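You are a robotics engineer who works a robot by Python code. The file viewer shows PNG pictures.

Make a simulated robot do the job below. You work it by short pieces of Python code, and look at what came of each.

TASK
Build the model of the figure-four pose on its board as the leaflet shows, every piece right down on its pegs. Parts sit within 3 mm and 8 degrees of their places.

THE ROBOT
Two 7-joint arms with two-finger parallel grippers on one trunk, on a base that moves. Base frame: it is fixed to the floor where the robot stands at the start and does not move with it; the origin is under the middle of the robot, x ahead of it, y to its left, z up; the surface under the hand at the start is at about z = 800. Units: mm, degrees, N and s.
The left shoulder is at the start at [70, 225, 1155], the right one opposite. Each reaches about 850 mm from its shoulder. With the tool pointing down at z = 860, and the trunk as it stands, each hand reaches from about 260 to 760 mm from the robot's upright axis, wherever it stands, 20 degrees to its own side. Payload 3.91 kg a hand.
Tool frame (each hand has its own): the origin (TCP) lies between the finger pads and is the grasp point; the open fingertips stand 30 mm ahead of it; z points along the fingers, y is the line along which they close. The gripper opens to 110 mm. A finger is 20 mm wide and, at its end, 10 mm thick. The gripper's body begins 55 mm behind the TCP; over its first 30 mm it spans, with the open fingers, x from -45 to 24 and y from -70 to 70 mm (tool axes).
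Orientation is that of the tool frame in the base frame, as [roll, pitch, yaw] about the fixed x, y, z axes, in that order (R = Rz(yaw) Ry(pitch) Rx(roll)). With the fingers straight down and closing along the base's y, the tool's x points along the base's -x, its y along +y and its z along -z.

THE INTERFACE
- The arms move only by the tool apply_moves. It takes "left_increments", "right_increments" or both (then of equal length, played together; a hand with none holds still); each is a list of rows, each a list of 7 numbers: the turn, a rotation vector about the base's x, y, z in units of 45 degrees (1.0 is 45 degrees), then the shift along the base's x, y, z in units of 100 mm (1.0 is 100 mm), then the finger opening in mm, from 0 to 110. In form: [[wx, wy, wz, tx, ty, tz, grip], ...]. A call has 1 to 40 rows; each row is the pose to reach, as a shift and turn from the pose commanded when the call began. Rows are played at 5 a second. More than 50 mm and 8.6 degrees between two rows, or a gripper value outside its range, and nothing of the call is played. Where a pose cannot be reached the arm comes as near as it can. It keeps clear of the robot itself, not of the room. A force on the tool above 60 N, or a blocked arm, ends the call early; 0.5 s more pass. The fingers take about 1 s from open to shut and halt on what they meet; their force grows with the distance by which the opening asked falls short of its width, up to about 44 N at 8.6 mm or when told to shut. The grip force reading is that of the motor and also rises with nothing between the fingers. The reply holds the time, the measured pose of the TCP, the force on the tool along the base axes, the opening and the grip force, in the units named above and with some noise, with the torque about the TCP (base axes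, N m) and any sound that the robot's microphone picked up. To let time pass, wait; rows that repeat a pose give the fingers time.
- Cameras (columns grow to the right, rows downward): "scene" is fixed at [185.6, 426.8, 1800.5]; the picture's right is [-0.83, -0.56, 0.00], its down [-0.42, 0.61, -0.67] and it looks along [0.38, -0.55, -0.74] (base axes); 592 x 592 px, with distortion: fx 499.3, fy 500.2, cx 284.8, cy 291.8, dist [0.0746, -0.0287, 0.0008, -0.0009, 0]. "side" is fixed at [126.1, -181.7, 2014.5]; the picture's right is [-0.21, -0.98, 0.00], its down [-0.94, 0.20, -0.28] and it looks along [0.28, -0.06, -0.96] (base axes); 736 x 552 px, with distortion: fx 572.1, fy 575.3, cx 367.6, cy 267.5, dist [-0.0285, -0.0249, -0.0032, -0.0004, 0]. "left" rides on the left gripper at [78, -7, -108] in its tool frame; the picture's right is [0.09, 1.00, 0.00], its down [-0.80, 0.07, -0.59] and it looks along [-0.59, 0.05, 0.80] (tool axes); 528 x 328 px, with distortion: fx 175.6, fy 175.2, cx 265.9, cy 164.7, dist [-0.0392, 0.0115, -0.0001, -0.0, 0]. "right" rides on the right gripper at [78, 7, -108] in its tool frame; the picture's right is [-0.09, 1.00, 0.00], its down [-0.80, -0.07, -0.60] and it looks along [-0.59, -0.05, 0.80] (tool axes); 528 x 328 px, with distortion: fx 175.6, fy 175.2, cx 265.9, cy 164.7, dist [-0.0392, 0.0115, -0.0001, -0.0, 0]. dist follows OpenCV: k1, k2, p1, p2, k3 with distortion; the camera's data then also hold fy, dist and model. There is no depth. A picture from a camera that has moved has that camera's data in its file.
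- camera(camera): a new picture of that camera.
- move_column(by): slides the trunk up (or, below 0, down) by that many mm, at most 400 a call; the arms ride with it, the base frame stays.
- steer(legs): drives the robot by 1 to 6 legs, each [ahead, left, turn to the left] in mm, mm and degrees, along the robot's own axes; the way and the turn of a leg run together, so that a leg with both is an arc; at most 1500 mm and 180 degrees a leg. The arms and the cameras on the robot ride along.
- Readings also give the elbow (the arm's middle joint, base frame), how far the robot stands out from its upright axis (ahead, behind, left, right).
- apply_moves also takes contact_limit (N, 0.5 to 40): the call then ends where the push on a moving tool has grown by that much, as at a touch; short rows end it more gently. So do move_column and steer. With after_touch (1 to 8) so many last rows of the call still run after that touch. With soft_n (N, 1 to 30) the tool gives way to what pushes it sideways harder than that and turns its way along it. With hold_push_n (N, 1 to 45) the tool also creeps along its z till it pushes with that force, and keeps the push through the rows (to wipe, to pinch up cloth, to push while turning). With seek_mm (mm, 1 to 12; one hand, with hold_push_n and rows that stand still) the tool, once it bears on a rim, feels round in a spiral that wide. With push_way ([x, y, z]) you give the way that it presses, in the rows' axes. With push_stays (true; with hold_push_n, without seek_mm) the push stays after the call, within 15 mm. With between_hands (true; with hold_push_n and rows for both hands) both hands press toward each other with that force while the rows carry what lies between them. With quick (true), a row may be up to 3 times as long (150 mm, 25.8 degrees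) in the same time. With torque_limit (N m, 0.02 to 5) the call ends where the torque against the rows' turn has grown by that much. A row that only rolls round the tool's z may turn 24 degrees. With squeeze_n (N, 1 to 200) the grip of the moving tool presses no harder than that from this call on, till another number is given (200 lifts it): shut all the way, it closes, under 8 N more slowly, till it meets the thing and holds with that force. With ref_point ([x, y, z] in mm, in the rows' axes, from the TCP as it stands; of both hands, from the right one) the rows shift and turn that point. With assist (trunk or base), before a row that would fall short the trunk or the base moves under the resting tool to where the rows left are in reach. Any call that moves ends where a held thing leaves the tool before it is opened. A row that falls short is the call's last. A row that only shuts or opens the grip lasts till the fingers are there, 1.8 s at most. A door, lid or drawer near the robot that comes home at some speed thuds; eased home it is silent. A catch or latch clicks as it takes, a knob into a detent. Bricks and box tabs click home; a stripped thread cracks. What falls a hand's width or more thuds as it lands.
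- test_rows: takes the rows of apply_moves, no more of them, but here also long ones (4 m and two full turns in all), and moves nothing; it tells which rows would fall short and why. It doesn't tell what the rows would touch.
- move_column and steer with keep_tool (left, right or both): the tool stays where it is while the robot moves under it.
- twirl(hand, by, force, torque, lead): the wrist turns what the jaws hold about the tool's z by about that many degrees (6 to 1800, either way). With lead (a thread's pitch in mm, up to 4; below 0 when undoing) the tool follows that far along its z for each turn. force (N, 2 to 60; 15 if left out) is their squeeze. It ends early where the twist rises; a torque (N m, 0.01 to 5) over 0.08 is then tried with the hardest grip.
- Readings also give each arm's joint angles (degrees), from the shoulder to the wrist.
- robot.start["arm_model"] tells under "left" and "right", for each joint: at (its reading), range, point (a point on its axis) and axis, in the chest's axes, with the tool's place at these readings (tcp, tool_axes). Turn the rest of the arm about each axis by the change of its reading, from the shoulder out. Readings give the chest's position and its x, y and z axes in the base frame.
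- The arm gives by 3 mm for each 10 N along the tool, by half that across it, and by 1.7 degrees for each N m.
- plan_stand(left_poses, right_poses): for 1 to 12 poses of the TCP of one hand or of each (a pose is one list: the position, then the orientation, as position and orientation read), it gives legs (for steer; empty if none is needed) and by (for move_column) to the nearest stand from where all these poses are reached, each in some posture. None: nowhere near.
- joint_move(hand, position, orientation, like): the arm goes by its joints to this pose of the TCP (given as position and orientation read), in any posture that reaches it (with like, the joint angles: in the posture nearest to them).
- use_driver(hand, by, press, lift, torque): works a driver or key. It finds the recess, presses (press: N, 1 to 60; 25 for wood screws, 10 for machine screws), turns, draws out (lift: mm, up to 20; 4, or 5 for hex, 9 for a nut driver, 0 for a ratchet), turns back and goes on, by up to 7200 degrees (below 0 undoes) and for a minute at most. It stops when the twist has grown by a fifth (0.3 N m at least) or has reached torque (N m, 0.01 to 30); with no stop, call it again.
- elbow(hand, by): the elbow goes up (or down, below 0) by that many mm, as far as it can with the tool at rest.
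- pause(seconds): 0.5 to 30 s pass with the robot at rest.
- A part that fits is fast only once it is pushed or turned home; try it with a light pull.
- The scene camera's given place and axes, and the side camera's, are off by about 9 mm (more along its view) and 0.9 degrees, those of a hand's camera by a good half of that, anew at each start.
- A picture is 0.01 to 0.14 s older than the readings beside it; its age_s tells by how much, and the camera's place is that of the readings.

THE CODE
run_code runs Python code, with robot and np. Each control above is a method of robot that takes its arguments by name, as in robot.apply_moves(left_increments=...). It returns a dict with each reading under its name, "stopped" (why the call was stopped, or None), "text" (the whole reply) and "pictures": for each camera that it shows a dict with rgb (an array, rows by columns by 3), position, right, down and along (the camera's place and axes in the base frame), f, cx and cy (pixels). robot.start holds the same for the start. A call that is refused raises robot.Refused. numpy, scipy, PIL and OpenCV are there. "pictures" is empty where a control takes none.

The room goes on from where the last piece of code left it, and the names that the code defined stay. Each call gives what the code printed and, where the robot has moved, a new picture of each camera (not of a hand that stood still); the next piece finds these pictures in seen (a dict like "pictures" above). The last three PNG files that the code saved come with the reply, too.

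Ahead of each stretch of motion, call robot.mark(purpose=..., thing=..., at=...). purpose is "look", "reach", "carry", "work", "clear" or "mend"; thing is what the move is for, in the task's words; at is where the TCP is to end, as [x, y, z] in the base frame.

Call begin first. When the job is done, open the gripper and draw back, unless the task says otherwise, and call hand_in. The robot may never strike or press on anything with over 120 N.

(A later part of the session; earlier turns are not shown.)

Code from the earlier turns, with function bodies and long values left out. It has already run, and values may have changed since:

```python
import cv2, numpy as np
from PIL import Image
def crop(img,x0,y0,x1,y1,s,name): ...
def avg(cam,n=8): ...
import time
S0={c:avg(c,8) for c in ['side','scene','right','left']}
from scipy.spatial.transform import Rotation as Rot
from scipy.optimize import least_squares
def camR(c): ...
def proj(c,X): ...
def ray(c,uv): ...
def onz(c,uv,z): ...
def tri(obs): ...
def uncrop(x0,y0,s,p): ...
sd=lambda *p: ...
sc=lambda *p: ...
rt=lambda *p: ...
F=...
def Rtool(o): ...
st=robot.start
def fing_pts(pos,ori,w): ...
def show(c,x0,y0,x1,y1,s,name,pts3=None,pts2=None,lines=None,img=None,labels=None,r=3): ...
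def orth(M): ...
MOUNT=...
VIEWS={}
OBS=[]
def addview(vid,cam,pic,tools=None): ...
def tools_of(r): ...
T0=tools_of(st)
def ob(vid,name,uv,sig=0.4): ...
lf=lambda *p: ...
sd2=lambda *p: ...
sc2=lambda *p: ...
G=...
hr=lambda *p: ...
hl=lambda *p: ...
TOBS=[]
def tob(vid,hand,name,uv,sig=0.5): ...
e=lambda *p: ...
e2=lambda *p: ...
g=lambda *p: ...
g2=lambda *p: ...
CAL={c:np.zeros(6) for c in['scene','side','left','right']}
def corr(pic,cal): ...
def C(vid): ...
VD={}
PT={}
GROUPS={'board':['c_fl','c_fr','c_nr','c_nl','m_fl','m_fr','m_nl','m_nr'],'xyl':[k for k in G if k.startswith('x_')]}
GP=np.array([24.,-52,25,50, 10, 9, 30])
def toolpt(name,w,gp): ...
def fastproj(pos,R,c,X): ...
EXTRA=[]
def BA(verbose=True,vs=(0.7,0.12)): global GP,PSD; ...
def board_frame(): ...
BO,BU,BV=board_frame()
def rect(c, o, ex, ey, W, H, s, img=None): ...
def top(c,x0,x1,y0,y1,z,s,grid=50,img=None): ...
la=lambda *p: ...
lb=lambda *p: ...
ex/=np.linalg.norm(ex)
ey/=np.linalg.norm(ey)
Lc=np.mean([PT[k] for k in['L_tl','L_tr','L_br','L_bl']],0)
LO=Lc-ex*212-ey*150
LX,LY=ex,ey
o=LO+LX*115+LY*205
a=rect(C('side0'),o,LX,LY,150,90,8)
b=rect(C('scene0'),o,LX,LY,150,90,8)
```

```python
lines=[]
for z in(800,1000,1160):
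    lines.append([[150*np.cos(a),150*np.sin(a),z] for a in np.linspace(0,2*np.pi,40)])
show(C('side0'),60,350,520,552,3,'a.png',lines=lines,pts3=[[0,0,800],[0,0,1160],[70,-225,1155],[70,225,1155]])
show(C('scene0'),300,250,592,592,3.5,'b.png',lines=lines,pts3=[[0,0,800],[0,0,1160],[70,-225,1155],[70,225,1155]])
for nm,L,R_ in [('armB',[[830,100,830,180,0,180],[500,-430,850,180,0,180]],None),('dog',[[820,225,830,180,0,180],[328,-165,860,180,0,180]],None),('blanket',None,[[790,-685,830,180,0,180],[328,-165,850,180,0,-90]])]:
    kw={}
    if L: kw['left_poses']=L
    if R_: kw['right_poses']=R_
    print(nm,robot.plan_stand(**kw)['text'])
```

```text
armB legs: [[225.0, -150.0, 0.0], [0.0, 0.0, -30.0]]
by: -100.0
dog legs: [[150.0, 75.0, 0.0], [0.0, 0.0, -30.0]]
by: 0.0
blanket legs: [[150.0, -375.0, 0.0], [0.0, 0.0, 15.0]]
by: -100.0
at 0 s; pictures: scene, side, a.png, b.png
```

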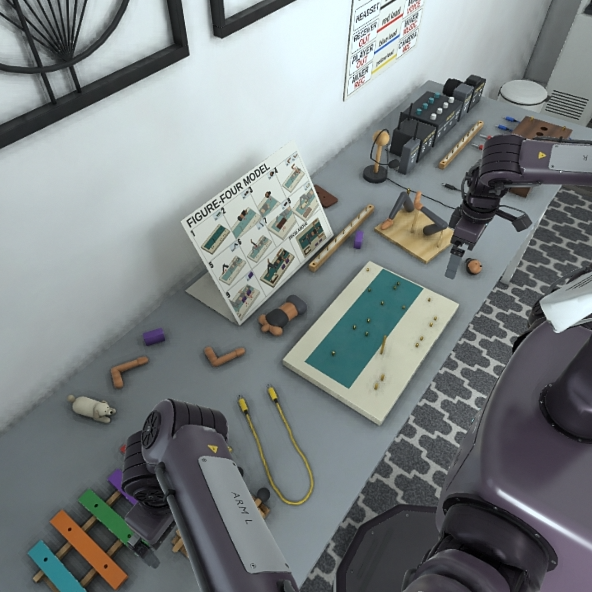

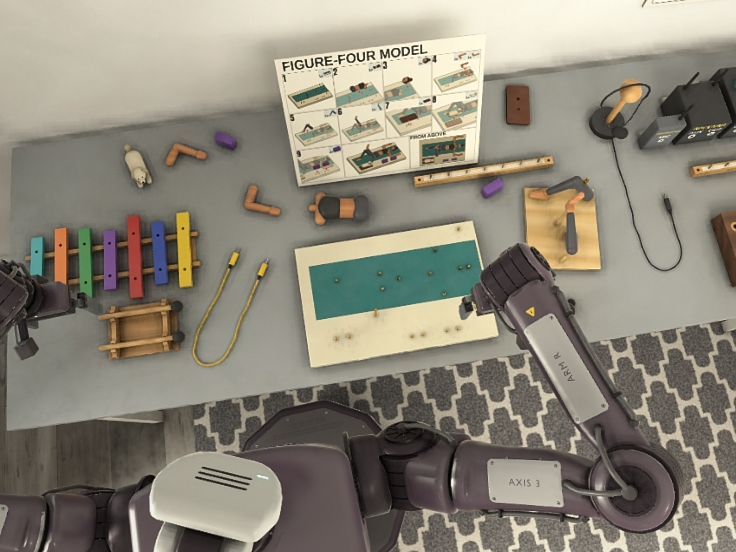

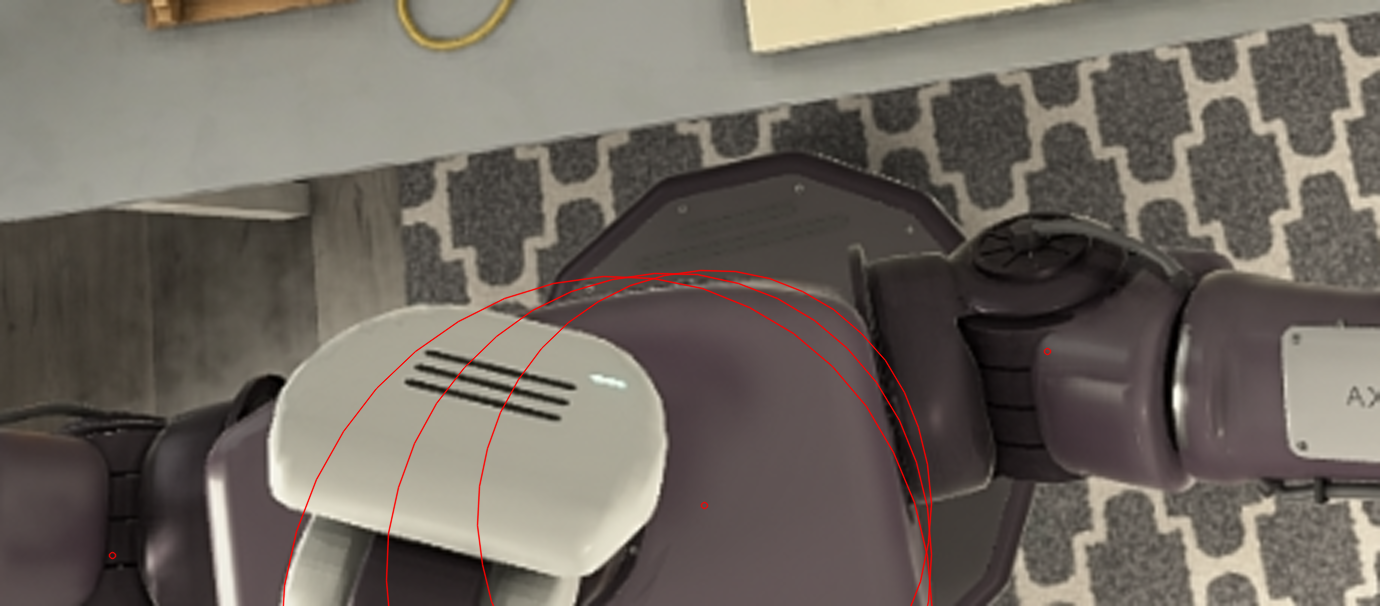

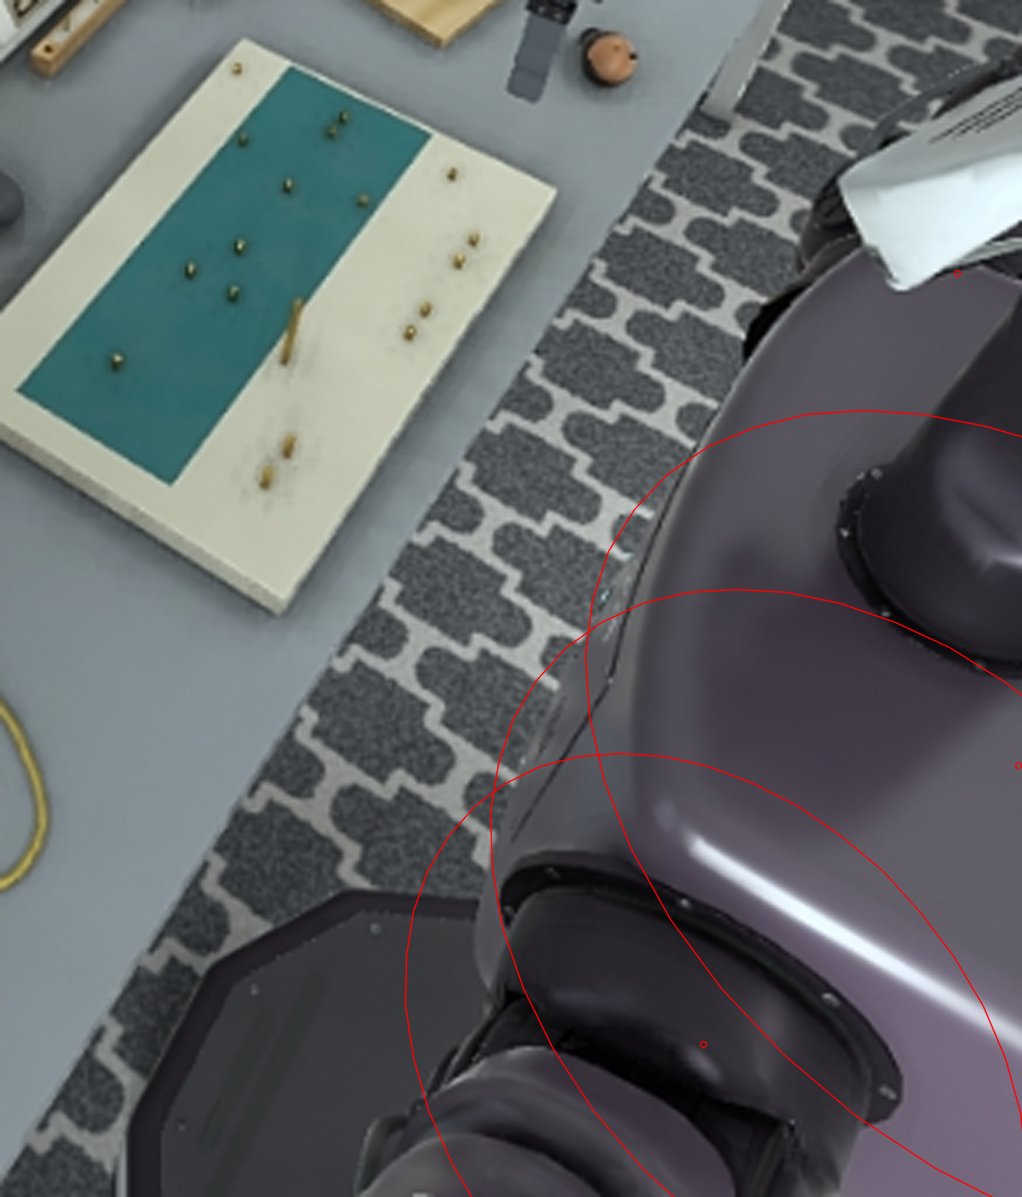

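```python
AM=robot.start['arm_model']
def fk(h,q,chest=(np.array([2.3+3,-1.4+0.8,1160.8+4]),0.)):
    m=AM[h]; T=np.eye(4); J=[]
    for i in range(7):
        a=np.array(m['axis'][i],float); a/=np.linalg.norm(a); p=np.array(m['point'][i],float)
        J.append((T[:3,:3]@a,T[:3,:3]@p+T[:3,3]))
        R=Rot.from_rotvec(a*np.radians(q[i]-m['at'][i])).as_matrix(); A=np.eye(4); A[:3,:3]=R; A[:3,3]=p-R@p; T=T@A
    pos=T[:3,:3]@np.array(m['tcp'])+T[:3,3]; R=T[:3,:3]@orth(np.array(m['tool_axes']).T)
    Rz=Rot.from_euler('z',chest[1],degrees=True).as_matrix()
    return chest[0]+Rz@pos,Rz@R,[chest[0]+Rz@j[1] for j in J]
def Rpsi(psi,tilt=0,roll=0):
    # fingers down, tool x towards psi; tilt about tool y (deg), roll about tool x
    return Rot.from_euler('z',psi,degrees=True).as_matrix()@np.diag([1.,-1,-1])@Rot.from_euler('y',tilt,degrees=True).as_matrix()@Rot.from_euler('x',roll,degrees=True).as_matrix()
def ik(h,pos,R,q0,chest=(np.array([5.3,-0.6,1164.8]),0.),w=0.02):
    lo,hi=np.array(AM[h]['range']).T; q0=np.clip(q0,lo+1.01,hi-1.01)
    def f(q):
        p,Rq,_=fk(h,q,chest); return np.concatenate([p-pos,np.degrees(Rot.from_matrix(Rq@R.T).as_rotvec())*3,w*(q-q0)])
    s=least_squares(f,q0,bounds=(lo+1,hi-1)); return s.x,np.linalg.norm(s.fun[:6])
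q0=np.array(AM['right']['at'])
for pos,psis in[([615,-225,835],[259,439,79]),([427,-335,857],[267.3,447.3,87.3])]:
    for ps in psis:
        q=q0.copy(); q[6]=q0[6]-(ps-180); q,e=ik('right',np.array(pos,float),Rpsi(ps),q); print(pos,ps,np.round(q),round(e,1),np.round(fk('right',q)[2][3]))
ims=[top(C(v),560,680,-300,-130,818,5,grid=20) for v in('side0','scene0')]
Image.fromarray(np.vstack(ims)).save('a.png')
```

```text
[615, -225, 835] 259 [-65. 146.  38.  87. -41.  19.  66.] 52.3 [ 311. -382. 1254.]
[615, -225, 835] 439 [ -65.  146.   38.   87.  -41.   19. -114.] 52.4 [ 311. -382. 1254.]
[615, -225, 835] 79 [  40.   -5.   16.   67.  -43. -111.  133.] 0.0 [ 281. -205.  944.]
[427, -335, 857] 267.3 [-41. 136.  12. 114. -43.  17.  56.] 0.0 [ 230. -429. 1314.]
[427, -335, 857] 447.3 [ -41.  136.   12.  114.  -43.   17. -124.] 0.0 [ 230. -429. 1314.]
[427, -335, 857] 87.3 [-12.  43.  20. 117. -83. -39. 171.] 99.5 [  48. -434.  945.]
at 0 s; pictures: a.png
```

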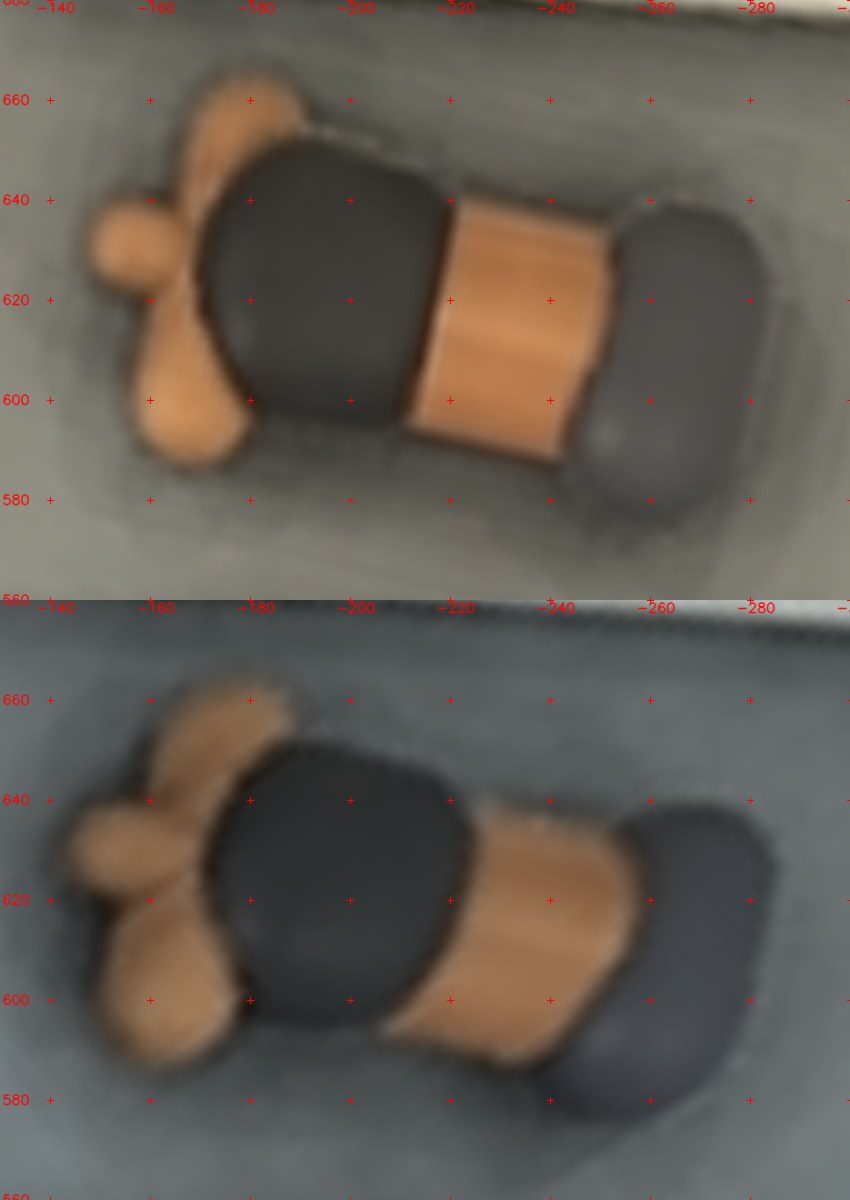

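```python
from scipy.interpolate import CubicSpline, PchipInterpolator
CMD={h:[np.array(st[h+'_position'],float),Rpsi(180),110.] for h in('left','right')}
PSI={'left':180.,'right':180.}; TILT={'left':0.,'right':0.}; ROLL={'left':0.,'right':0.}
def wp_now(h): return [*CMD[h][0],PSI[h],TILT[h],ROLL[h],CMD[h][2]]
def path(h,wps,v=38.,w=7.5,n=None,start=None,ease=True):
    # wps: [x,y,z,psi,tilt,roll,grip]; smooth monotone spline, eased at both ends
    W=np.array([start if start is not None else wp_now(h)]+[list(p) for p in wps],float)
    d=np.maximum(np.linalg.norm(np.diff(W[:,:3],axis=0),axis=1)/v,np.linalg.norm(np.diff(W[:,3:6],axis=0),axis=1)/w); d=np.maximum(d,1e-3)
    s=np.r_[0,np.cumsum(d)]; sp=PchipInterpolator(s,W,axis=0)
    ss=np.linspace(0,s[-1],600); D=sp(ss); dd=np.maximum(np.linalg.norm(np.diff(D[:,:3],axis=0),axis=1)/v,np.linalg.norm(np.diff(D[:,3:6],axis=0),axis=1)/w)+1e-9
    L=np.r_[0,np.cumsum(dd)]
    N=n or int(np.ceil(L[-1]))+(2 if ease else 0)
    wt=np.ones(N)
    if ease and N>=4: wt[0]=.45; wt[1]=.85; wt[-1]=.3; wt[-2]=.7
    t=np.cumsum(wt)/wt.sum()*L[-1]
    return sp(np.interp(t,L,ss))
def rows_of(h,Wp,start=None):
    p0,R0=(CMD[h][0],CMD[h][1]) if start is None else start
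    out=[]
    for x in Wp:
        rv=Rot.from_matrix(Rpsi(*x[3:6])@R0.T).as_rotvec()
        out.append([*(np.degrees(rv)/45),*((x[:3]-p0)/100),float(np.clip(x[6],0,110))])
    return [[float(a) for a in r] for r in out]
def test(h,wps,**k):
    Wp=path(h,wps,**k)
    if len(Wp)>40: Wp=Wp[np.linspace(0,len(Wp)-1,40).astype(int)]
    r=robot.test_rows(**{h+'_increments':rows_of(h,Wp)}); print(len(Wp),r['text'])
test('right',[[560,-330,960,259,0,0,80],[612,-231,900,259,0,0,75],[612,-231,835,259,0,0,75]])
test('right',[[560,-330,960,259,0,0,80],[612,-231,900,259,0,0,75],[612,-231,835,259,0,0,75],[612,-231,900,259,0,0,75],[427,-335,930,447,0,0,75],[427,-335,857,447,0,0,75]])
test('right',[[560,-330,960,79,0,0,80],[612,-231,900,79,0,0,75],[612,-231,835,79,0,0,75]])
```

```text
19 right hand would fall short: row 15, 16, 17, 18, 19 (row 15: joint 1, 2 at its end (1 is at the shoulder); short by 26.0 mm and 0.0 degrees; another posture of the arm reaches the last pose; with assist the robot looks for a place from which the rows are in reach)
40 right hand would fall short: row 13, 14, 15, 16, 17, 18, 19, 20, 21, 29, 30, 31, 32, 33, 34, 35, 36, 37, 38, 39, 40 (row 13: joint 1, 2 at its end (1 is at the shoulder); short by 31.0 mm and 0.0 degrees; another posture of the arm reaches the last pose; with assist the robot looks for a place from which the rows are in reach)
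22 right hand would fall short: row 9, 10, 11, 12, 13, 14, 15, 16, 17, 18, 19, 20, 21, 22 (row 9: joint 5, 7 at its end (1 is at the shoulder); short by 6.0 mm and 3.0 degrees; another posture of the arm reaches the last pose; with assist the robot looks for a place from which the rows are in reach)
at 0 s; pictures: scene, side
```

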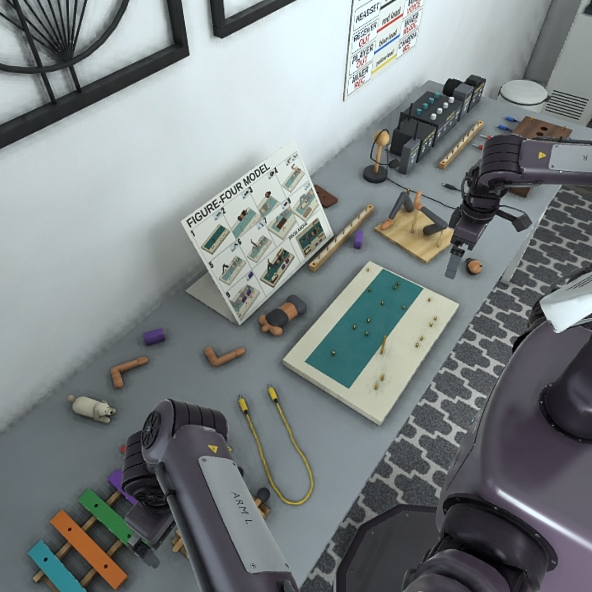

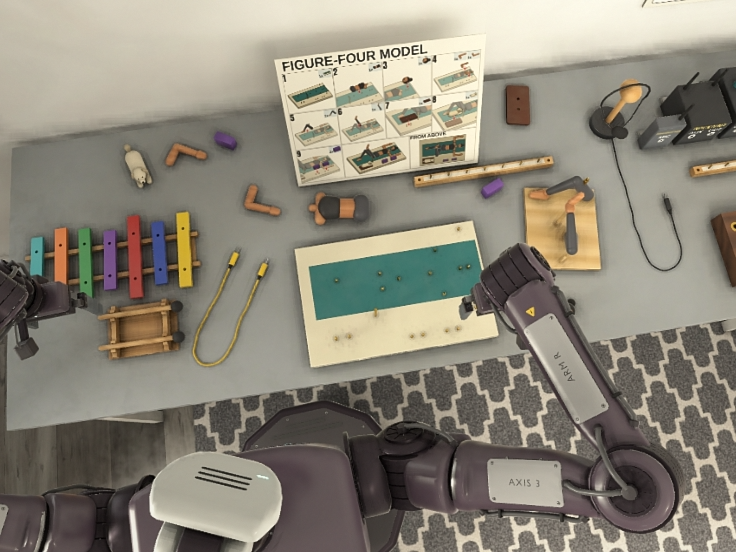

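```python
def rodr(a,t):
    K=np.array([[0,-a[2],a[1]],[a[2],0,-a[0]],[-a[1],a[0],0]]); return np.eye(3)+np.sin(t)*K+(1-np.cos(t))*K@K
ARM={h:dict(a=[np.array(a)/np.linalg.norm(a) for a in AM[h]['axis']],p=np.array(AM[h]['point'],float),at=np.array(AM[h]['at']),tcp=np.array(AM[h]['tcp'],float),R=orth(np.array(AM[h]['tool_axes']).T),lim=np.array(AM[h]['range'],float)) for h in('left','right')}
def fkj(h,q):
    m=ARM[h]; R=np.eye(3); t=np.zeros(3); A=np.zeros((7,3)); Pp=np.zeros((7,3))
    for i in range(7):
        A[i]=R@m['a'][i]; Pp[i]=R@m['p'][i]+t
        Ri=rodr(m['a'][i],np.radians(q[i]-m['at'][i])); t=t+R@(m['p'][i]-Ri@m['p'][i]); R=R@Ri
    p=R@m['tcp']+t
    return p,R@m['R'],np.vstack([np.cross(A,p-Pp).T,A.T*200]),Pp
def ik2(h,p,R,q,it=60,mg=2,free7=False):
    lo,hi=ARM[h]['lim'].T; lo=lo+mg; hi=hi-mg
    if free7: lo=lo.copy();hi=hi.copy();lo[6]=-999;hi[6]=999
    q=np.clip(np.array(q,float),lo,hi)
    for i in range(it):
        pq,Rq,J,Pp=fkj(h,q); e=np.r_[p-pq,Rot.from_matrix(R@Rq.T).as_rotvec()*200]; n=np.linalg.norm(e)
        if n<0.3: break
        e=e*min(1,60/n); act=np.ones(7,bool)
        for k in range(3):
            Ja=J*act; dq=np.degrees(Ja.T@np.linalg.solve(Ja@Ja.T+100*np.eye(6),e))
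            bad=((q<=lo+1e-6)&(dq<0))|((q>=hi-1e-6)&(dq>0))
            if not bad.any(): break
            act&=~bad
        q=np.clip(q+dq,lo,hi)
    return q,n,Pp
t=time.time()
for name,qs in[('elbow up',[0,130,0,110,-60,25,100]),('other',[60,40,-60,90,-20,-60,100])]:
  for dz in (0,-100,100):
    print(name,dz,' y from 200 to -700')
    for x in range(750,149,-100):
        s=''
        for y in range(200,-701,-100):
            q,e,Pp=ik2('right',np.array([x-5,y,840-1165-dz],float),Rpsi(180),qs,it=40,free7=True)
            s+=('%4d/%4d '%(q[6],Pp[3][2]+1165+dz) if e<1 else '    .     ')
        print(x,s)
print(time.time()-t)
```

```text
elbow up 0  y from 200 to -700
750     .         .         .         .         .         .         .         .         .         .     
650     .         .         .         .         .         .         .         .         .         .     
550     .         .         .         .         .         .      128/1256  121/1245     .         .     
450     .         .         .         .      158/1267  145/1286  129/1277  114/1264  101/1244     .     
350     .         .         .         .      169/1300  147/1286  125/1262  107/1255   92/1243   80/1224 
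250     .         .         .         .         .         .      120/1284  103/1292   90/1279   75/1245 
150     .         .         .         .         .         .         .       91/1317   81/1302   72/1273 
elbow up -100  y from 200 to -700
750     .         .         .         .         .         .         .         .         .         .     
650     .         .         .         .         .         .         .         .         .         .     
550     .         .         .         .         .      135/1199  125/1207  112/1189  102/1145     .     
450     .         .         .         .      160/1229  145/1233  127/1222  111/1211   97/1194   88/1144 
350     .         .         .         .      171/1254  148/1227  126/1206  107/1204   91/1199   77/1180 
250     .         .         .         .         .         .      122/1212  102/1219   86/1215   72/1195 
150     .         .         .         .         .         .         .       89/1216   77/1228   66/1212 
elbow up 100  y from 200 to -700
750     .         .         .         .         .         .         .         .         .         .     
650     .         .         .         .         .         .         .         .         .         .     
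550     .         .         .         .         .         .         .         .         .         .     
450     .         .         .         .         .         .      137/1341     .         .         .     
350     .         .         .         .         .      144/1329  123/1313  103/1286   90/1278     .     
250     .         .         .         .         .      137/1307  114/1308  101/1330   90/1318   72/1270 
150     .         .         .      203/1132  149/1113  115/1276  102/1352   92/1364   85/1351   78/1316 
other 0  y from 200 to -700
750     .         .         .         .         .         .         .         .         .         .     
650     .         .       71/1102  117/1134  108/1140   96/1138  101/1135    0/1091     .         .     
550     .         .       53/ 933  143/1158  132/1144  120/1144  104/1146   85/1143   81/1131     .     
450     .         .         .         .      147/1146  131/1147  114/1145   95/1144   75/1144   68/1130 
350     .         .         .         .      160/1149  139/1146  117/1146  103/1216   83/1189   55/1142 
250     .         .         .         .         .         .      121/1293  106/1313   94/1299   80/1259 
150     .         .         .         .         .         .         .       98/1365   88/1334   82/1298 
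other -100  y from 200 to -700
750     .         .         .         .         .         .         .         .         .         .     
650     .         .       66/ 975  122/1107  117/1118  105/1115     .         .         .         .     
550     .         .         .         .      137/1134  124/1134  109/1132   91/1127     .         .     
450     .         .         .         .      152/1137  136/1138  120/1156  100/1135   80/1131     .     
350     .         .         .         .         .      145/1151  122/1138  102/1136   82/1134   63/1133 
250     .         .         .         .         .         .      120/1156  101/1203   89/1230   76/1210 
150     .         .         .         .         .         .         .       89/1215   77/1229   74/1238 
other 100  y from 200 to -700
750     .         .         .         .         .         .         .         .         .         .     
650     .         .       26/1155   64/1169   68/1174   53/1172   20/1162     .         .         .     
550     .       91/1114   94/1057  127/1143  119/1144  106/1143   88/1142   64/1158   -5/1164     .     
450     .       90/1012   80/ 992  147/1144  135/1143  119/1143  101/1143   83/1153   61/1164  -18/1159 
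350   51/ 997   93/ 984     .       59/ 981  146/1140  125/1140  108/1188   94/1230   77/1219   44/1178 
250  101/ 986   99/ 975   88/ 990   69/1009  153/1132  127/1199  114/1313  102/1336   91/1323   72/1271 
150  108/ 975  107/ 971  106/1006   92/1033  150/1117  100/1154  105/1366   98/1381   91/1366   85/1327 
7.595160007476807
at 0 s; pictures: none, as the robot has not moved
```

```python
rng=np.random.default_rng(0)
def rel(pos,psi,stand):
    sx,sy,hd,dz=stand; Rz=Rot.from_euler('z',-hd,degrees=True).as_matrix()
    return Rz@(np.array(pos,float)-np.array([sx,sy,1164.8+dz]))-np.array([5.3,0,0]),psi-hd
def postures(h,pos,psi,stand=(0,0,0,0),n=40,tilt=0,verbose=True):
    p,ps=rel(pos,psi,stand); out=[]; lo,hi=ARM[h]['lim'].T
    for i in range(n):
        q,e,Pp=ik2(h,p,Rpsi(ps,tilt),rng.uniform(lo,hi),it=60,free7=True)
        if e<1: q[6]=(q[6]+180)%360-180; out.append(np.r_[q,Pp[3]+[0,0,1164.8+stand[3]]])
    out=np.array(sorted(out,key=lambda a:a[-1]))
    if verbose:
        print(pos,psi,stand)
        if len(out): print(np.round(out[np.unique(np.linspace(0,len(out)-1,7).astype(int))]))
    return out
for pos,ps in[([612,-231,835],259),([427,-335,857],447),([282,-635,835],180),([328,-165,860],180)]: postures('right',pos,ps)
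```

```text
[612, -231, 835] 259 (0, 0, 0, 0)
[[  36.    2.   -3.   73.    9. -109.  -86.  260. -232.  929.]
 [  37.    4.   -9.   71.   25. -109.  -98.  264. -240.  933.]
 [  42.    7.  -20.   65.   53. -113. -119.  280. -253.  950.]
 [ 100.  -21.  128.   61.   64.   24.  148.  350. -132. 1199.]
 [ 105.   20. -138.   64.  -56.   30.   59.  348. -314. 1219.]
 [ 107.  -16.  144.   66.   49.   34.  137.  349. -151. 1232.]
 [ 108.  -16.  145.   67.   48.   34.  136.  349. -152. 1233.]]
[427, -335, 857] 447 (0, 0, 0, 0)
[[  95.   69. -103.  108.  -81.   -1. -138.  191. -498. 1165.]
 [  97.   69. -106.  109.  -80.   -1. -138.  192. -498. 1170.]
 [ -64.  115.   50.  110.  -72.    5. -135.  198. -490. 1210.]
 [ -43.  131.   18.  113.  -50.   15. -127.  218. -447. 1293.]
 [ 122.  -21.  137.  113.   48.   15.  -83.  317. -131. 1298.]
 [ 128.  -14.  145.  114.   37.   18.  -87.  309. -161. 1327.]
 [ -39.  145.    4.  115.  -31.   20. -119.  237. -395. 1340.]]
[282, -635, 835] 180 (0, 0, 0, 0)
[[  86.   23.   99.   82.   82.   -2.  165.  335. -359. 1140.]
 [  87.   23.   99.   82.   82.   -2.  165.  335. -359. 1142.]
 [  89.   23.  101.   83.   79.    1.  164.  335. -360. 1153.]
 [  15.  110.  -52.   89.  -54.   19.   84.   57. -512. 1246.]
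 [   9.  112.  -49.   90.  -50.   21.   86.   65. -509. 1257.]
 [ 167.   58.  134.   93.  -29.   29.  100.  113. -486. 1300.]
 [ -36.  136.  -50.   94.    6.   32.  121.  197. -443. 1319.]]
[328, -165, 860] 180 (0, 0, 0, 0)
[[  93.   50. -101.  133.  -82.   -5.  172.  273. -443. 1166.]
 [  93.   50. -102.  133.  -82.   -5.  172.  274. -443. 1168.]
 [ 101.   49. -110.  133.  -77.   -3.  173.  276. -438. 1192.]
 [ 114.   44. -125.  134.  -66.    1.  175.  278. -422. 1242.]
 [ 117.   43. -128.  135.  -63.    1.  176.  278. -417. 1253.]
 [ -59.  140.   47.  135.  -59.    2.  177.  278. -407. 1271.]
 [ 131.   31. -145.  136.  -46.    6.  180.  276. -368. 1321.]]
at 0 s; pictures: none, as the robot has not moved
```

```python
STAND=[0,0,0,0]
def qsol(h,pos,psi,qs,stand=None,tilt=0,mg=4):
    p,ps=rel(pos,psi,stand or STAND); q,e,Pp=ik2(h,p,Rpsi(ps,tilt),qs,it=100,mg=mg); return q,e
qB,e=qsol('right',[560,-365,960],259,[110,40,-135,80,-55,25,50]); print(np.round(qB),e)
def simjoint(h,q0,q1,stand=None):
    stand=stand or STAND; Rz=Rot.from_euler('z',stand[2],degrees=True).as_matrix(); o=np.array([stand[0],stand[1],1164.8+stand[3]])
    for t in np.linspace(0,1,7):
        p,R,J,Pp=fkj(h,np.array(q0)*(1-t)+np.array(q1)*t); print(np.round(Rz@(p+[5.3,0,0])+o),np.round(Rz@R[:,2],2),np.round(Rz@Pp[3]+o))
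simjoint('right',st['right_joint angles'],qB)
def ori(psi,tilt=0,roll=0): return [float(a) for a in Rot.from_matrix(Rpsi(psi,tilt,roll)).as_euler('xyz',degrees=True)]
print(ori(259))
```

```text
[ 125.   40. -141.   77.  -71.   31.   41.] 0.004826744504660666
[ 296. -448. 1024.] [ 0.  0. -1.] [  -2. -465. 1326.]
[ 323. -435.  974.] [ 0.09  0.29 -0.95] [   2. -505. 1246.]
[ 366. -393.  926.] [ 0.08  0.5  -0.86] [  47. -524. 1181.]
[ 411. -339.  894.] [-0.    0.58 -0.81] [ 116. -521. 1151.]
[ 454. -303.  880.] [-0.09  0.52 -0.85] [ 190. -499. 1162.]
[ 503. -309.  893.] [-0.11  0.32 -0.94] [ 247. -460. 1211.]
[ 560. -365.  960.] [ 0. -0. -1.] [ 269. -408. 1285.]
[-180.0, 0.0, -100.99999999999997]
at 0 s; pictures: none, as the robot has not moved
```

```python
print('leg L',onz(C('side0'),[[162,411],[163,422]],0)); print('leg R',onz(C('scene0'),[[501,281],[507,285]],0))
print('edge',onz(C('side0'),[[8,431],[368,373],[735,319]],800))
JOB={'torsoP':[612,-231,835],'torsoD':[427,-335,857],'headP':[282,-635,835],'headD':[422,-452,857],'aAP':[660,-45,832],'aAD':[335,-430,853],'aBP':[830,100,832],'aBD':[512,-440,853],
'l1P':[545,-720,900],'l1D':[450,-230,910],'l2P':[440,-690,910],'l2D':[400,-245,920],'blP':[790,-685,832],'blD':[328,-166,853],'dogP':[825,228,835],'b1P':[843,15,845],'b1D':[300,-320,866],'b2P':[593,-565,845],'b2D':[296,-395,866]}
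# reach table of posture A (tool down) in the robot's own frame
t=time.time()
XS=np.arange(-300,701,25); YS=np.arange(-850,-99,25); RA={}
for zr in(835,885,935,985):
    M=np.zeros((len(XS),len(YS)),bool)
    for i,x in enumerate(XS):
        for j,y in enumerate(YS):
            d=np.hypot(x-70,y+225)
            if d>640 or d<150: continue
            az=np.degrees(np.arctan2(x-70,-(y+225)))
            q,e,Pp=ik2('right',np.array([x-5.3,y,zr-1164.8]),Rpsi(180),[np.clip(10-az*0.8,-55,120),130,0,110,-55,25,100],it=25,mg=3,free7=True)
            M[i,j]=e<1 and q[1]>95
    RA[zr]=M
print(time.time()-t)
for i in range(len(XS)-1,-1,-2): print('%5d'%XS[i],' | '.join(''.join('#' if a else '.' for a in RA[z][i,::-1]) for z in RA))
```

```text
leg L [[348.88546336 503.76124101   0.        ]
 [311.54656309 504.82228187   0.        ]]
leg R [[  224.36275074 -1507.64125233     0.        ]
 [  192.73506819 -1497.69363496     0.        ]]
edge [[  283.97985191   558.43541354   800.        ]
 [  247.60705234  -202.89437376   800.        ]
 [  186.35650053 -1012.99068137   800.        ]]
63.16296577453613
  700 ............................... | ............................... | ............................... | ...............................
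  650 ............................... | ............................... | ............................... | ...............................
  600 ............................... | ............................... | ............................... | ...............................
  550 ..........#######.............. | ........############........... | ......################......... | ......################.........
  500 ......###############.......... | .....##################........ | ....####################....... | ....####################.......
  450 .....###################....... | ...######################...... | ..########################..... | ..########################.....
  400 ...#######################..... | ..#########################.... | .##########################.... | .##########################....
  350 ...########################.... | ..##########################... | .############################.. | #############################..
  300 ...#########################... | .##....######################.. | .#.......####################.. | ##.......####################..
  250 ..........###################.. | ...........###################. | ............##################. | ............##################.
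  200 ............##################. | .............################## | ..............################# | ..............#################
  150 .............################## | ..............################# | ...............################ | ................###############
  100 ..............################# | ..................############# | ...................############ | ....................###########
   50 ..............################. | ...................#.########## | .....................########## | ......................#########
    0 ..............################# | ...............################ | .......................######## | .......................########
  -50 .............#################. | ..............################# | ........................####### | ........................#######
 -100 ...........##################.. | ............##################. | ................#######.######. | .........................#####.
 -150 ............#..#############... | ..............###############.. | ................########.#####. | ..................##.....#####.
 -200 ..................#########.... | .................###########... | ..................###########.. | ....................#....####..
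 -250 ....................######..... | ....................#######.... | .....................##.###.... | ........................####...
 -300 ......................###...... | ......................###...... | .......................###..... | .......................###.....
at 0 s; pictures: none, as the robot has not moved
```

```python
from scipy.ndimage import distance_transform_edt, binary_closing, map_coordinates
DM={}
for z,M in RA.items():
    Mp=np.pad(M,((1,1),(1,1)),constant_values=False); Mp[1:-1,0]=M[:,0]&False
    DM[z]=(distance_transform_edt(Mp)-distance_transform_edt(~Mp))[1:-1,1:-1]*25
VOL=np.stack([DM[z] for z in sorted(DM)])
SX,SY,SH,SD=np.meshgrid(np.arange(-50,231,10),np.arange(-600,301,10),np.arange(-15,51,5),[0,-50],indexing='ij')
SX,SY,SH,SD=[a.ravel().astype(float) for a in(SX,SY,SH,SD)]
okS=(np.hypot(SX-330,SY-505)>320)&(SX<215+0.06*SY)
def marg(p,up=70):
    c,s=np.cos(np.radians(SH)),np.sin(np.radians(SH)); dx,dy=p[0]-SX,p[1]-SY; x=c*dx+s*dy; y=-s*dx+c*dy
    f=lambda z:map_coordinates(VOL,[np.clip((z-SD-835)/50,0,3),(x+300)/25,(y+850)/25],order=1,cval=-100)
    return np.minimum(f(p[2]),f(p[2]+up))
MG={k:marg(v) for k,v in JOB.items()}
def best(keys,ref=(0,0,0,0),m=20,n=3):
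    g=np.min([MG[k] for k in keys],0); g[~okS]=-99
    cost=np.hypot(SX-ref[0],SY-ref[1])+4*np.abs(SH-ref[2])+np.abs(SD-ref[3]); cost[g<m]=1e9
    i=np.argsort(cost)[:n]; j=np.argmax(g)
    print(keys,'best margin',round(g[j]),(SX[j],SY[j],SH[j],SD[j]),'near:',[(SX[k],SY[k],SH[k],SD[k],round(g[k])) for k in i if cost[k]<1e8])
np.set_printoptions(legacy='1.25')
best(['torsoP','torsoD','headP','headD'])
best(['torsoP','torsoD','headP','headD','aAP','aAD'])
best(['aAP','aAD','aBP','aBD'])
best(['aAP','aAD','aBP'])
best(['aBD','l1P','l1D','l2P','l2D'])
best(['l1P','l1D','l2P','l2D'])
best(['l1P','l2P','blP'])
best(['blP']);best(['blD']);best(['dogP']);best(['dogP','blD']);best(['b1P','b1D']);best(['b1D','b2P','b2D']);best(['b1P','b1D','b2P','b2D'])
```

```text
['torsoP', 'torsoD', 'headP', 'headD'] best margin 109 (30.0, 80.0, 15.0, -50.0) near: [(0.0, 0.0, 15.0, 0.0, 44), (10.0, 20.0, 10.0, 0.0, 25), (20.0, 20.0, 10.0, 0.0, 29)]
['torsoP', 'torsoD', 'headP', 'headD', 'aAP', 'aAD'] best margin 55 (20.0, 140.0, 20.0, -50.0) near: [(0.0, 70.0, 25.0, 0.0, 25), (-30.0, 50.0, 30.0, 0.0, 22), (0.0, 80.0, 25.0, 0.0, 30)]
['aAP', 'aAD', 'aBP', 'aBD'] best margin 67 (180.0, 210.0, 30.0, 0.0) near: [(110.0, 100.0, 40.0, 0.0, 22), (110.0, 110.0, 40.0, 0.0, 24), (80.0, 110.0, 45.0, 0.0, 26)]
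['aAP', 'aAD', 'aBP'] best margin 67 (180.0, 210.0, 30.0, 0.0) near: [(90.0, 60.0, 45.0, 0.0, 22), (100.0, 50.0, 45.0, 0.0, 22), (90.0, 70.0, 45.0, 0.0, 20)]
['aBD', 'l1P', 'l1D', 'l2P', 'l2D'] best margin 88 (-50.0, -200.0, 25.0, -50.0) near: [(40.0, -70.0, 0.0, 0.0, 20), (70.0, -40.0, 0.0, 0.0, 20), (60.0, -60.0, 0.0, 0.0, 27)]
['l1P', 'l1D', 'l2P', 'l2D'] best margin 88 (-50.0, -200.0, 25.0, -50.0) near: [(40.0, -70.0, 0.0, 0.0, 20), (70.0, -40.0, 0.0, 0.0, 20), (60.0, -60.0, 0.0, 0.0, 27)]
['l1P', 'l2P', 'blP'] best margin 40 (180.0, -220.0, 10.0, -50.0) near: [(200.0, -180.0, 10.0, 0.0, 23), (200.0, -190.0, 10.0, 0.0, 26), (190.0, -130.0, 10.0, -50.0, 22)]
['blP'] best margin 193 (170.0, -490.0, 40.0, -50.0) near: [(200.0, -120.0, 15.0, 0.0, 26), (180.0, -150.0, 15.0, 0.0, 24), (190.0, -140.0, 15.0, 0.0, 21)]
['blD'] best margin 163 (-50.0, 300.0, -5.0, -50.0) near: [(0.0, 10.0, 0.0, 0.0, 27), (-10.0, 10.0, 0.0, 0.0, 30), (0.0, 20.0, 0.0, 0.0, 28)]
['dogP'] best margin 170 (210.0, 200.0, 50.0, -50.0) near: [(110.0, 110.0, 50.0, 0.0, 25), (100.0, 120.0, 50.0, 0.0, 26), (120.0, 100.0, 50.0, 0.0, 23)]
['dogP', 'blD'] best margin 38 (70.0, 300.0, 45.0, 0.0) near: [(90.0, 280.0, 40.0, 0.0, 25), (90.0, 290.0, 40.0, 0.0, 29), (70.0, 280.0, 45.0, 0.0, 27)]
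['b1P', 'b1D'] best margin 58 (180.0, 220.0, 25.0, 0.0) near: [(100.0, 160.0, 35.0, 0.0, 29), (80.0, 150.0, 40.0, 0.0, 25), (130.0, 170.0, 30.0, 0.0, 25)]
['b1D', 'b2P', 'b2D'] best margin 25 (220.0, 190.0, 20.0, 0.0) near: [(210.0, 200.0, 20.0, 0.0, 22), (220.0, 190.0, 20.0, 0.0, 25), (210.0, 190.0, 25.0, 0.0, 23)]
['b1P', 'b1D', 'b2P', 'b2D'] best margin 25 (220.0, 190.0, 20.0, 0.0) near: [(210.0, 200.0, 20.0, 0.0, 22), (220.0, 190.0, 20.0, 0.0, 25), (210.0, 190.0, 25.0, 0.0, 23)]
at 0 s; pictures: none, as the robot has not moved
```

```python
LAST={}
def rep(r,h='right'):
    global LAST
    LAST=r
    print('stopped:',r['stopped'],'| t',r.get('clock'))
    print(h,r[h+'_position'],r[h+'_orientation'],'F',r[h+'_force'],'T',r[h+'_torque'],'w',r[h+'_gripper_width'],r[h+'_gripper_force'],'q',r[h+'_joint angles'])
def tool_from_pic(h,pic):
    mp,mR=MOUNT[h]; R=camR(pic).T@mR; return np.array(pic['position'])-R@mp,R
def psi_of(R):
    M=R@np.diag([1.,-1,-1]); e=Rot.from_matrix(M).as_euler('ZYX',degrees=True); return np.array([e[0]%360,-e[1],e[2]])
robot.mark(purpose='reach',thing='torso',at=[612,-231,835])
r=robot.steer(legs=[[0,0,15]]); print(r['text']); rep(r)
for h,p in r['pictures'].items():
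    if h in MOUNT: pp,R=tool_from_pic(h,p); print(h,np.round(pp,1),np.round(psi_of(R),2))
```

```text
clock: 1.4
left_position: [344.0, 422.1, 1025.3]
left_orientation: [-180.0, -0.2, -164.8]
left_force: [-0.2, 0.2, -0.2]
left_torque: [0.01, 0.01, 0.01]
left_gripper_width: 110.0
left_gripper_force: 0.0
left_joint angles: [-19.7, 139.4, 18.9, 112.4, -60.7, 37.9, 140.0]
left_elbow: [45.4, 443.9, 1365.4]
right_position: [403.1, -356.2, 1022.8]
right_orientation: [179.8, -0.1, -164.8]
right_force: [-0.2, 1.5, 0.1]
right_torque: [0.01, 0.0, 0.03]
right_gripper_width: 110.5
right_gripper_force: 0.0
right_joint angles: [28.2, 128.2, -24.9, 125.6, -76.0, 31.6, 112.0]
right_elbow: [122.6, -447.2, 1319.1]
trunk travel left (down, up): [-650.0, 290.0]
robot x, y, heading: [1.3, 1.8, 15.5]
stands out: [494.0, 265.0, 493.0, 542.0]
chest position: [2.5, -1.2, 1160.8]
chest axes: [[0.9651, 0.2619, -0.0025], [-0.2619, 0.9651, 0.001], [0.0027, -0.0003, 1.0]]
stopped: None | t 1.4
right [403.1, -356.2, 1022.8] [179.8, -0.1, -164.8] F [-0.2, 1.5, 0.1] T [0.01, 0.0, 0.03] w 110.5 0.0 q [28.2, 128.2, -24.9, 125.6, -76.0, 31.6, 112.0]
at 1 s; pictures: scene, right, left, side
```

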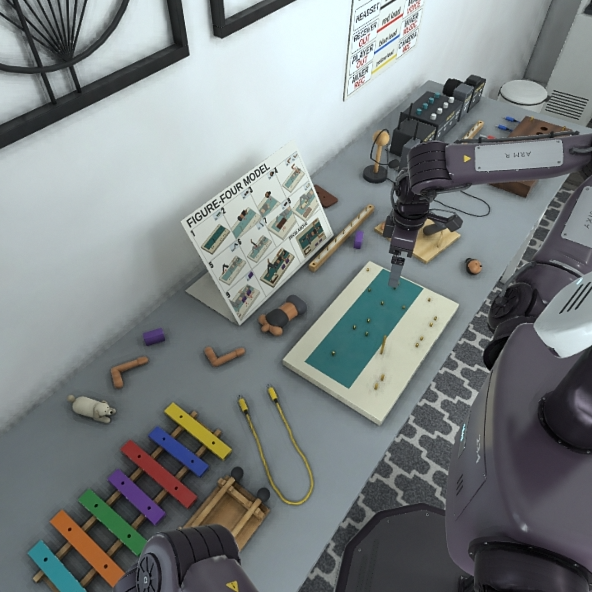

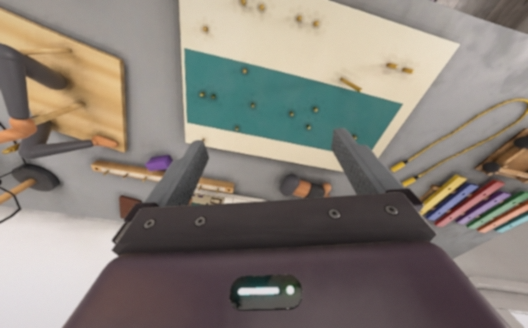

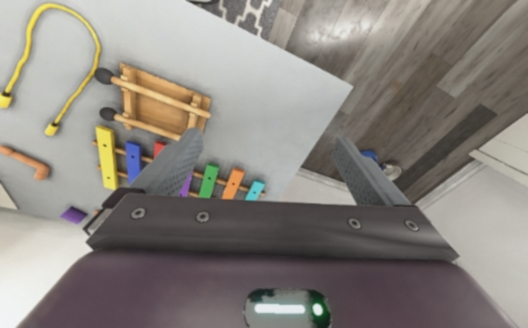

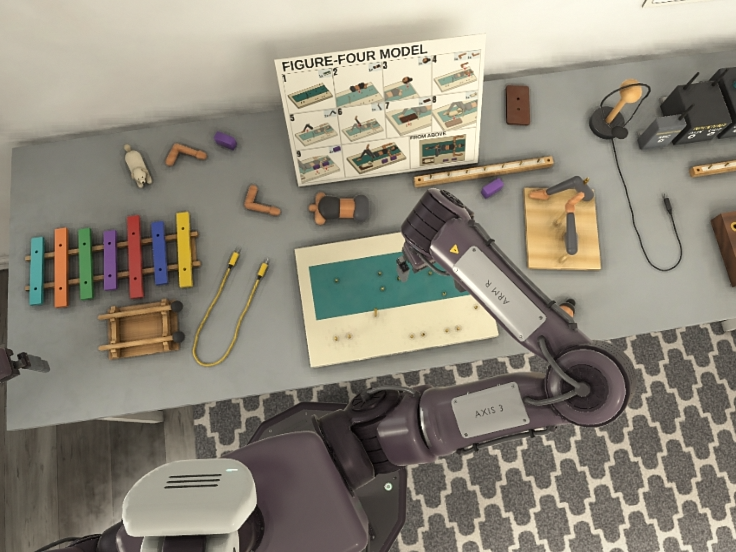

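```python
STAND=[0,0,15.2,0]
def grab(vid,cam,n=5):
    p=avg(cam,n); addview(vid,cam,p,tools_of(LAST))
    if cam in MOUNT:
        pp,R=tool_from_pic(cam,p); print(vid,'tool from pic',np.round(pp,1),np.round(psi_of(R),2))
    return p
grab('right1','right'); grab('left1','left')
def showpts(vid,x0,y0,x1,y1,s,name,names=None):
    names=names or [n for n in PT]
    c=C(vid); names=[n for n in names if (camR(c)@(PT[n]-c['position']))[2]>30]
    return show(c,x0,y0,x1,y1,s,name,pts3=[PT[n] for n in names],labels=names,r=4)
showpts('right1',160,0,528,230,4,'a.png'); showpts('left1',0,0,368,230,4,'b.png')
```

```text
right1 tool from pic [ 403.1 -355.6 1024.1] [195.13   0.21  -0.05]
left1 tool from pic [ 342.4  421.4 1026.1] [195.04   0.04   0.04]
at 1 s; pictures: a.png, b.png
```

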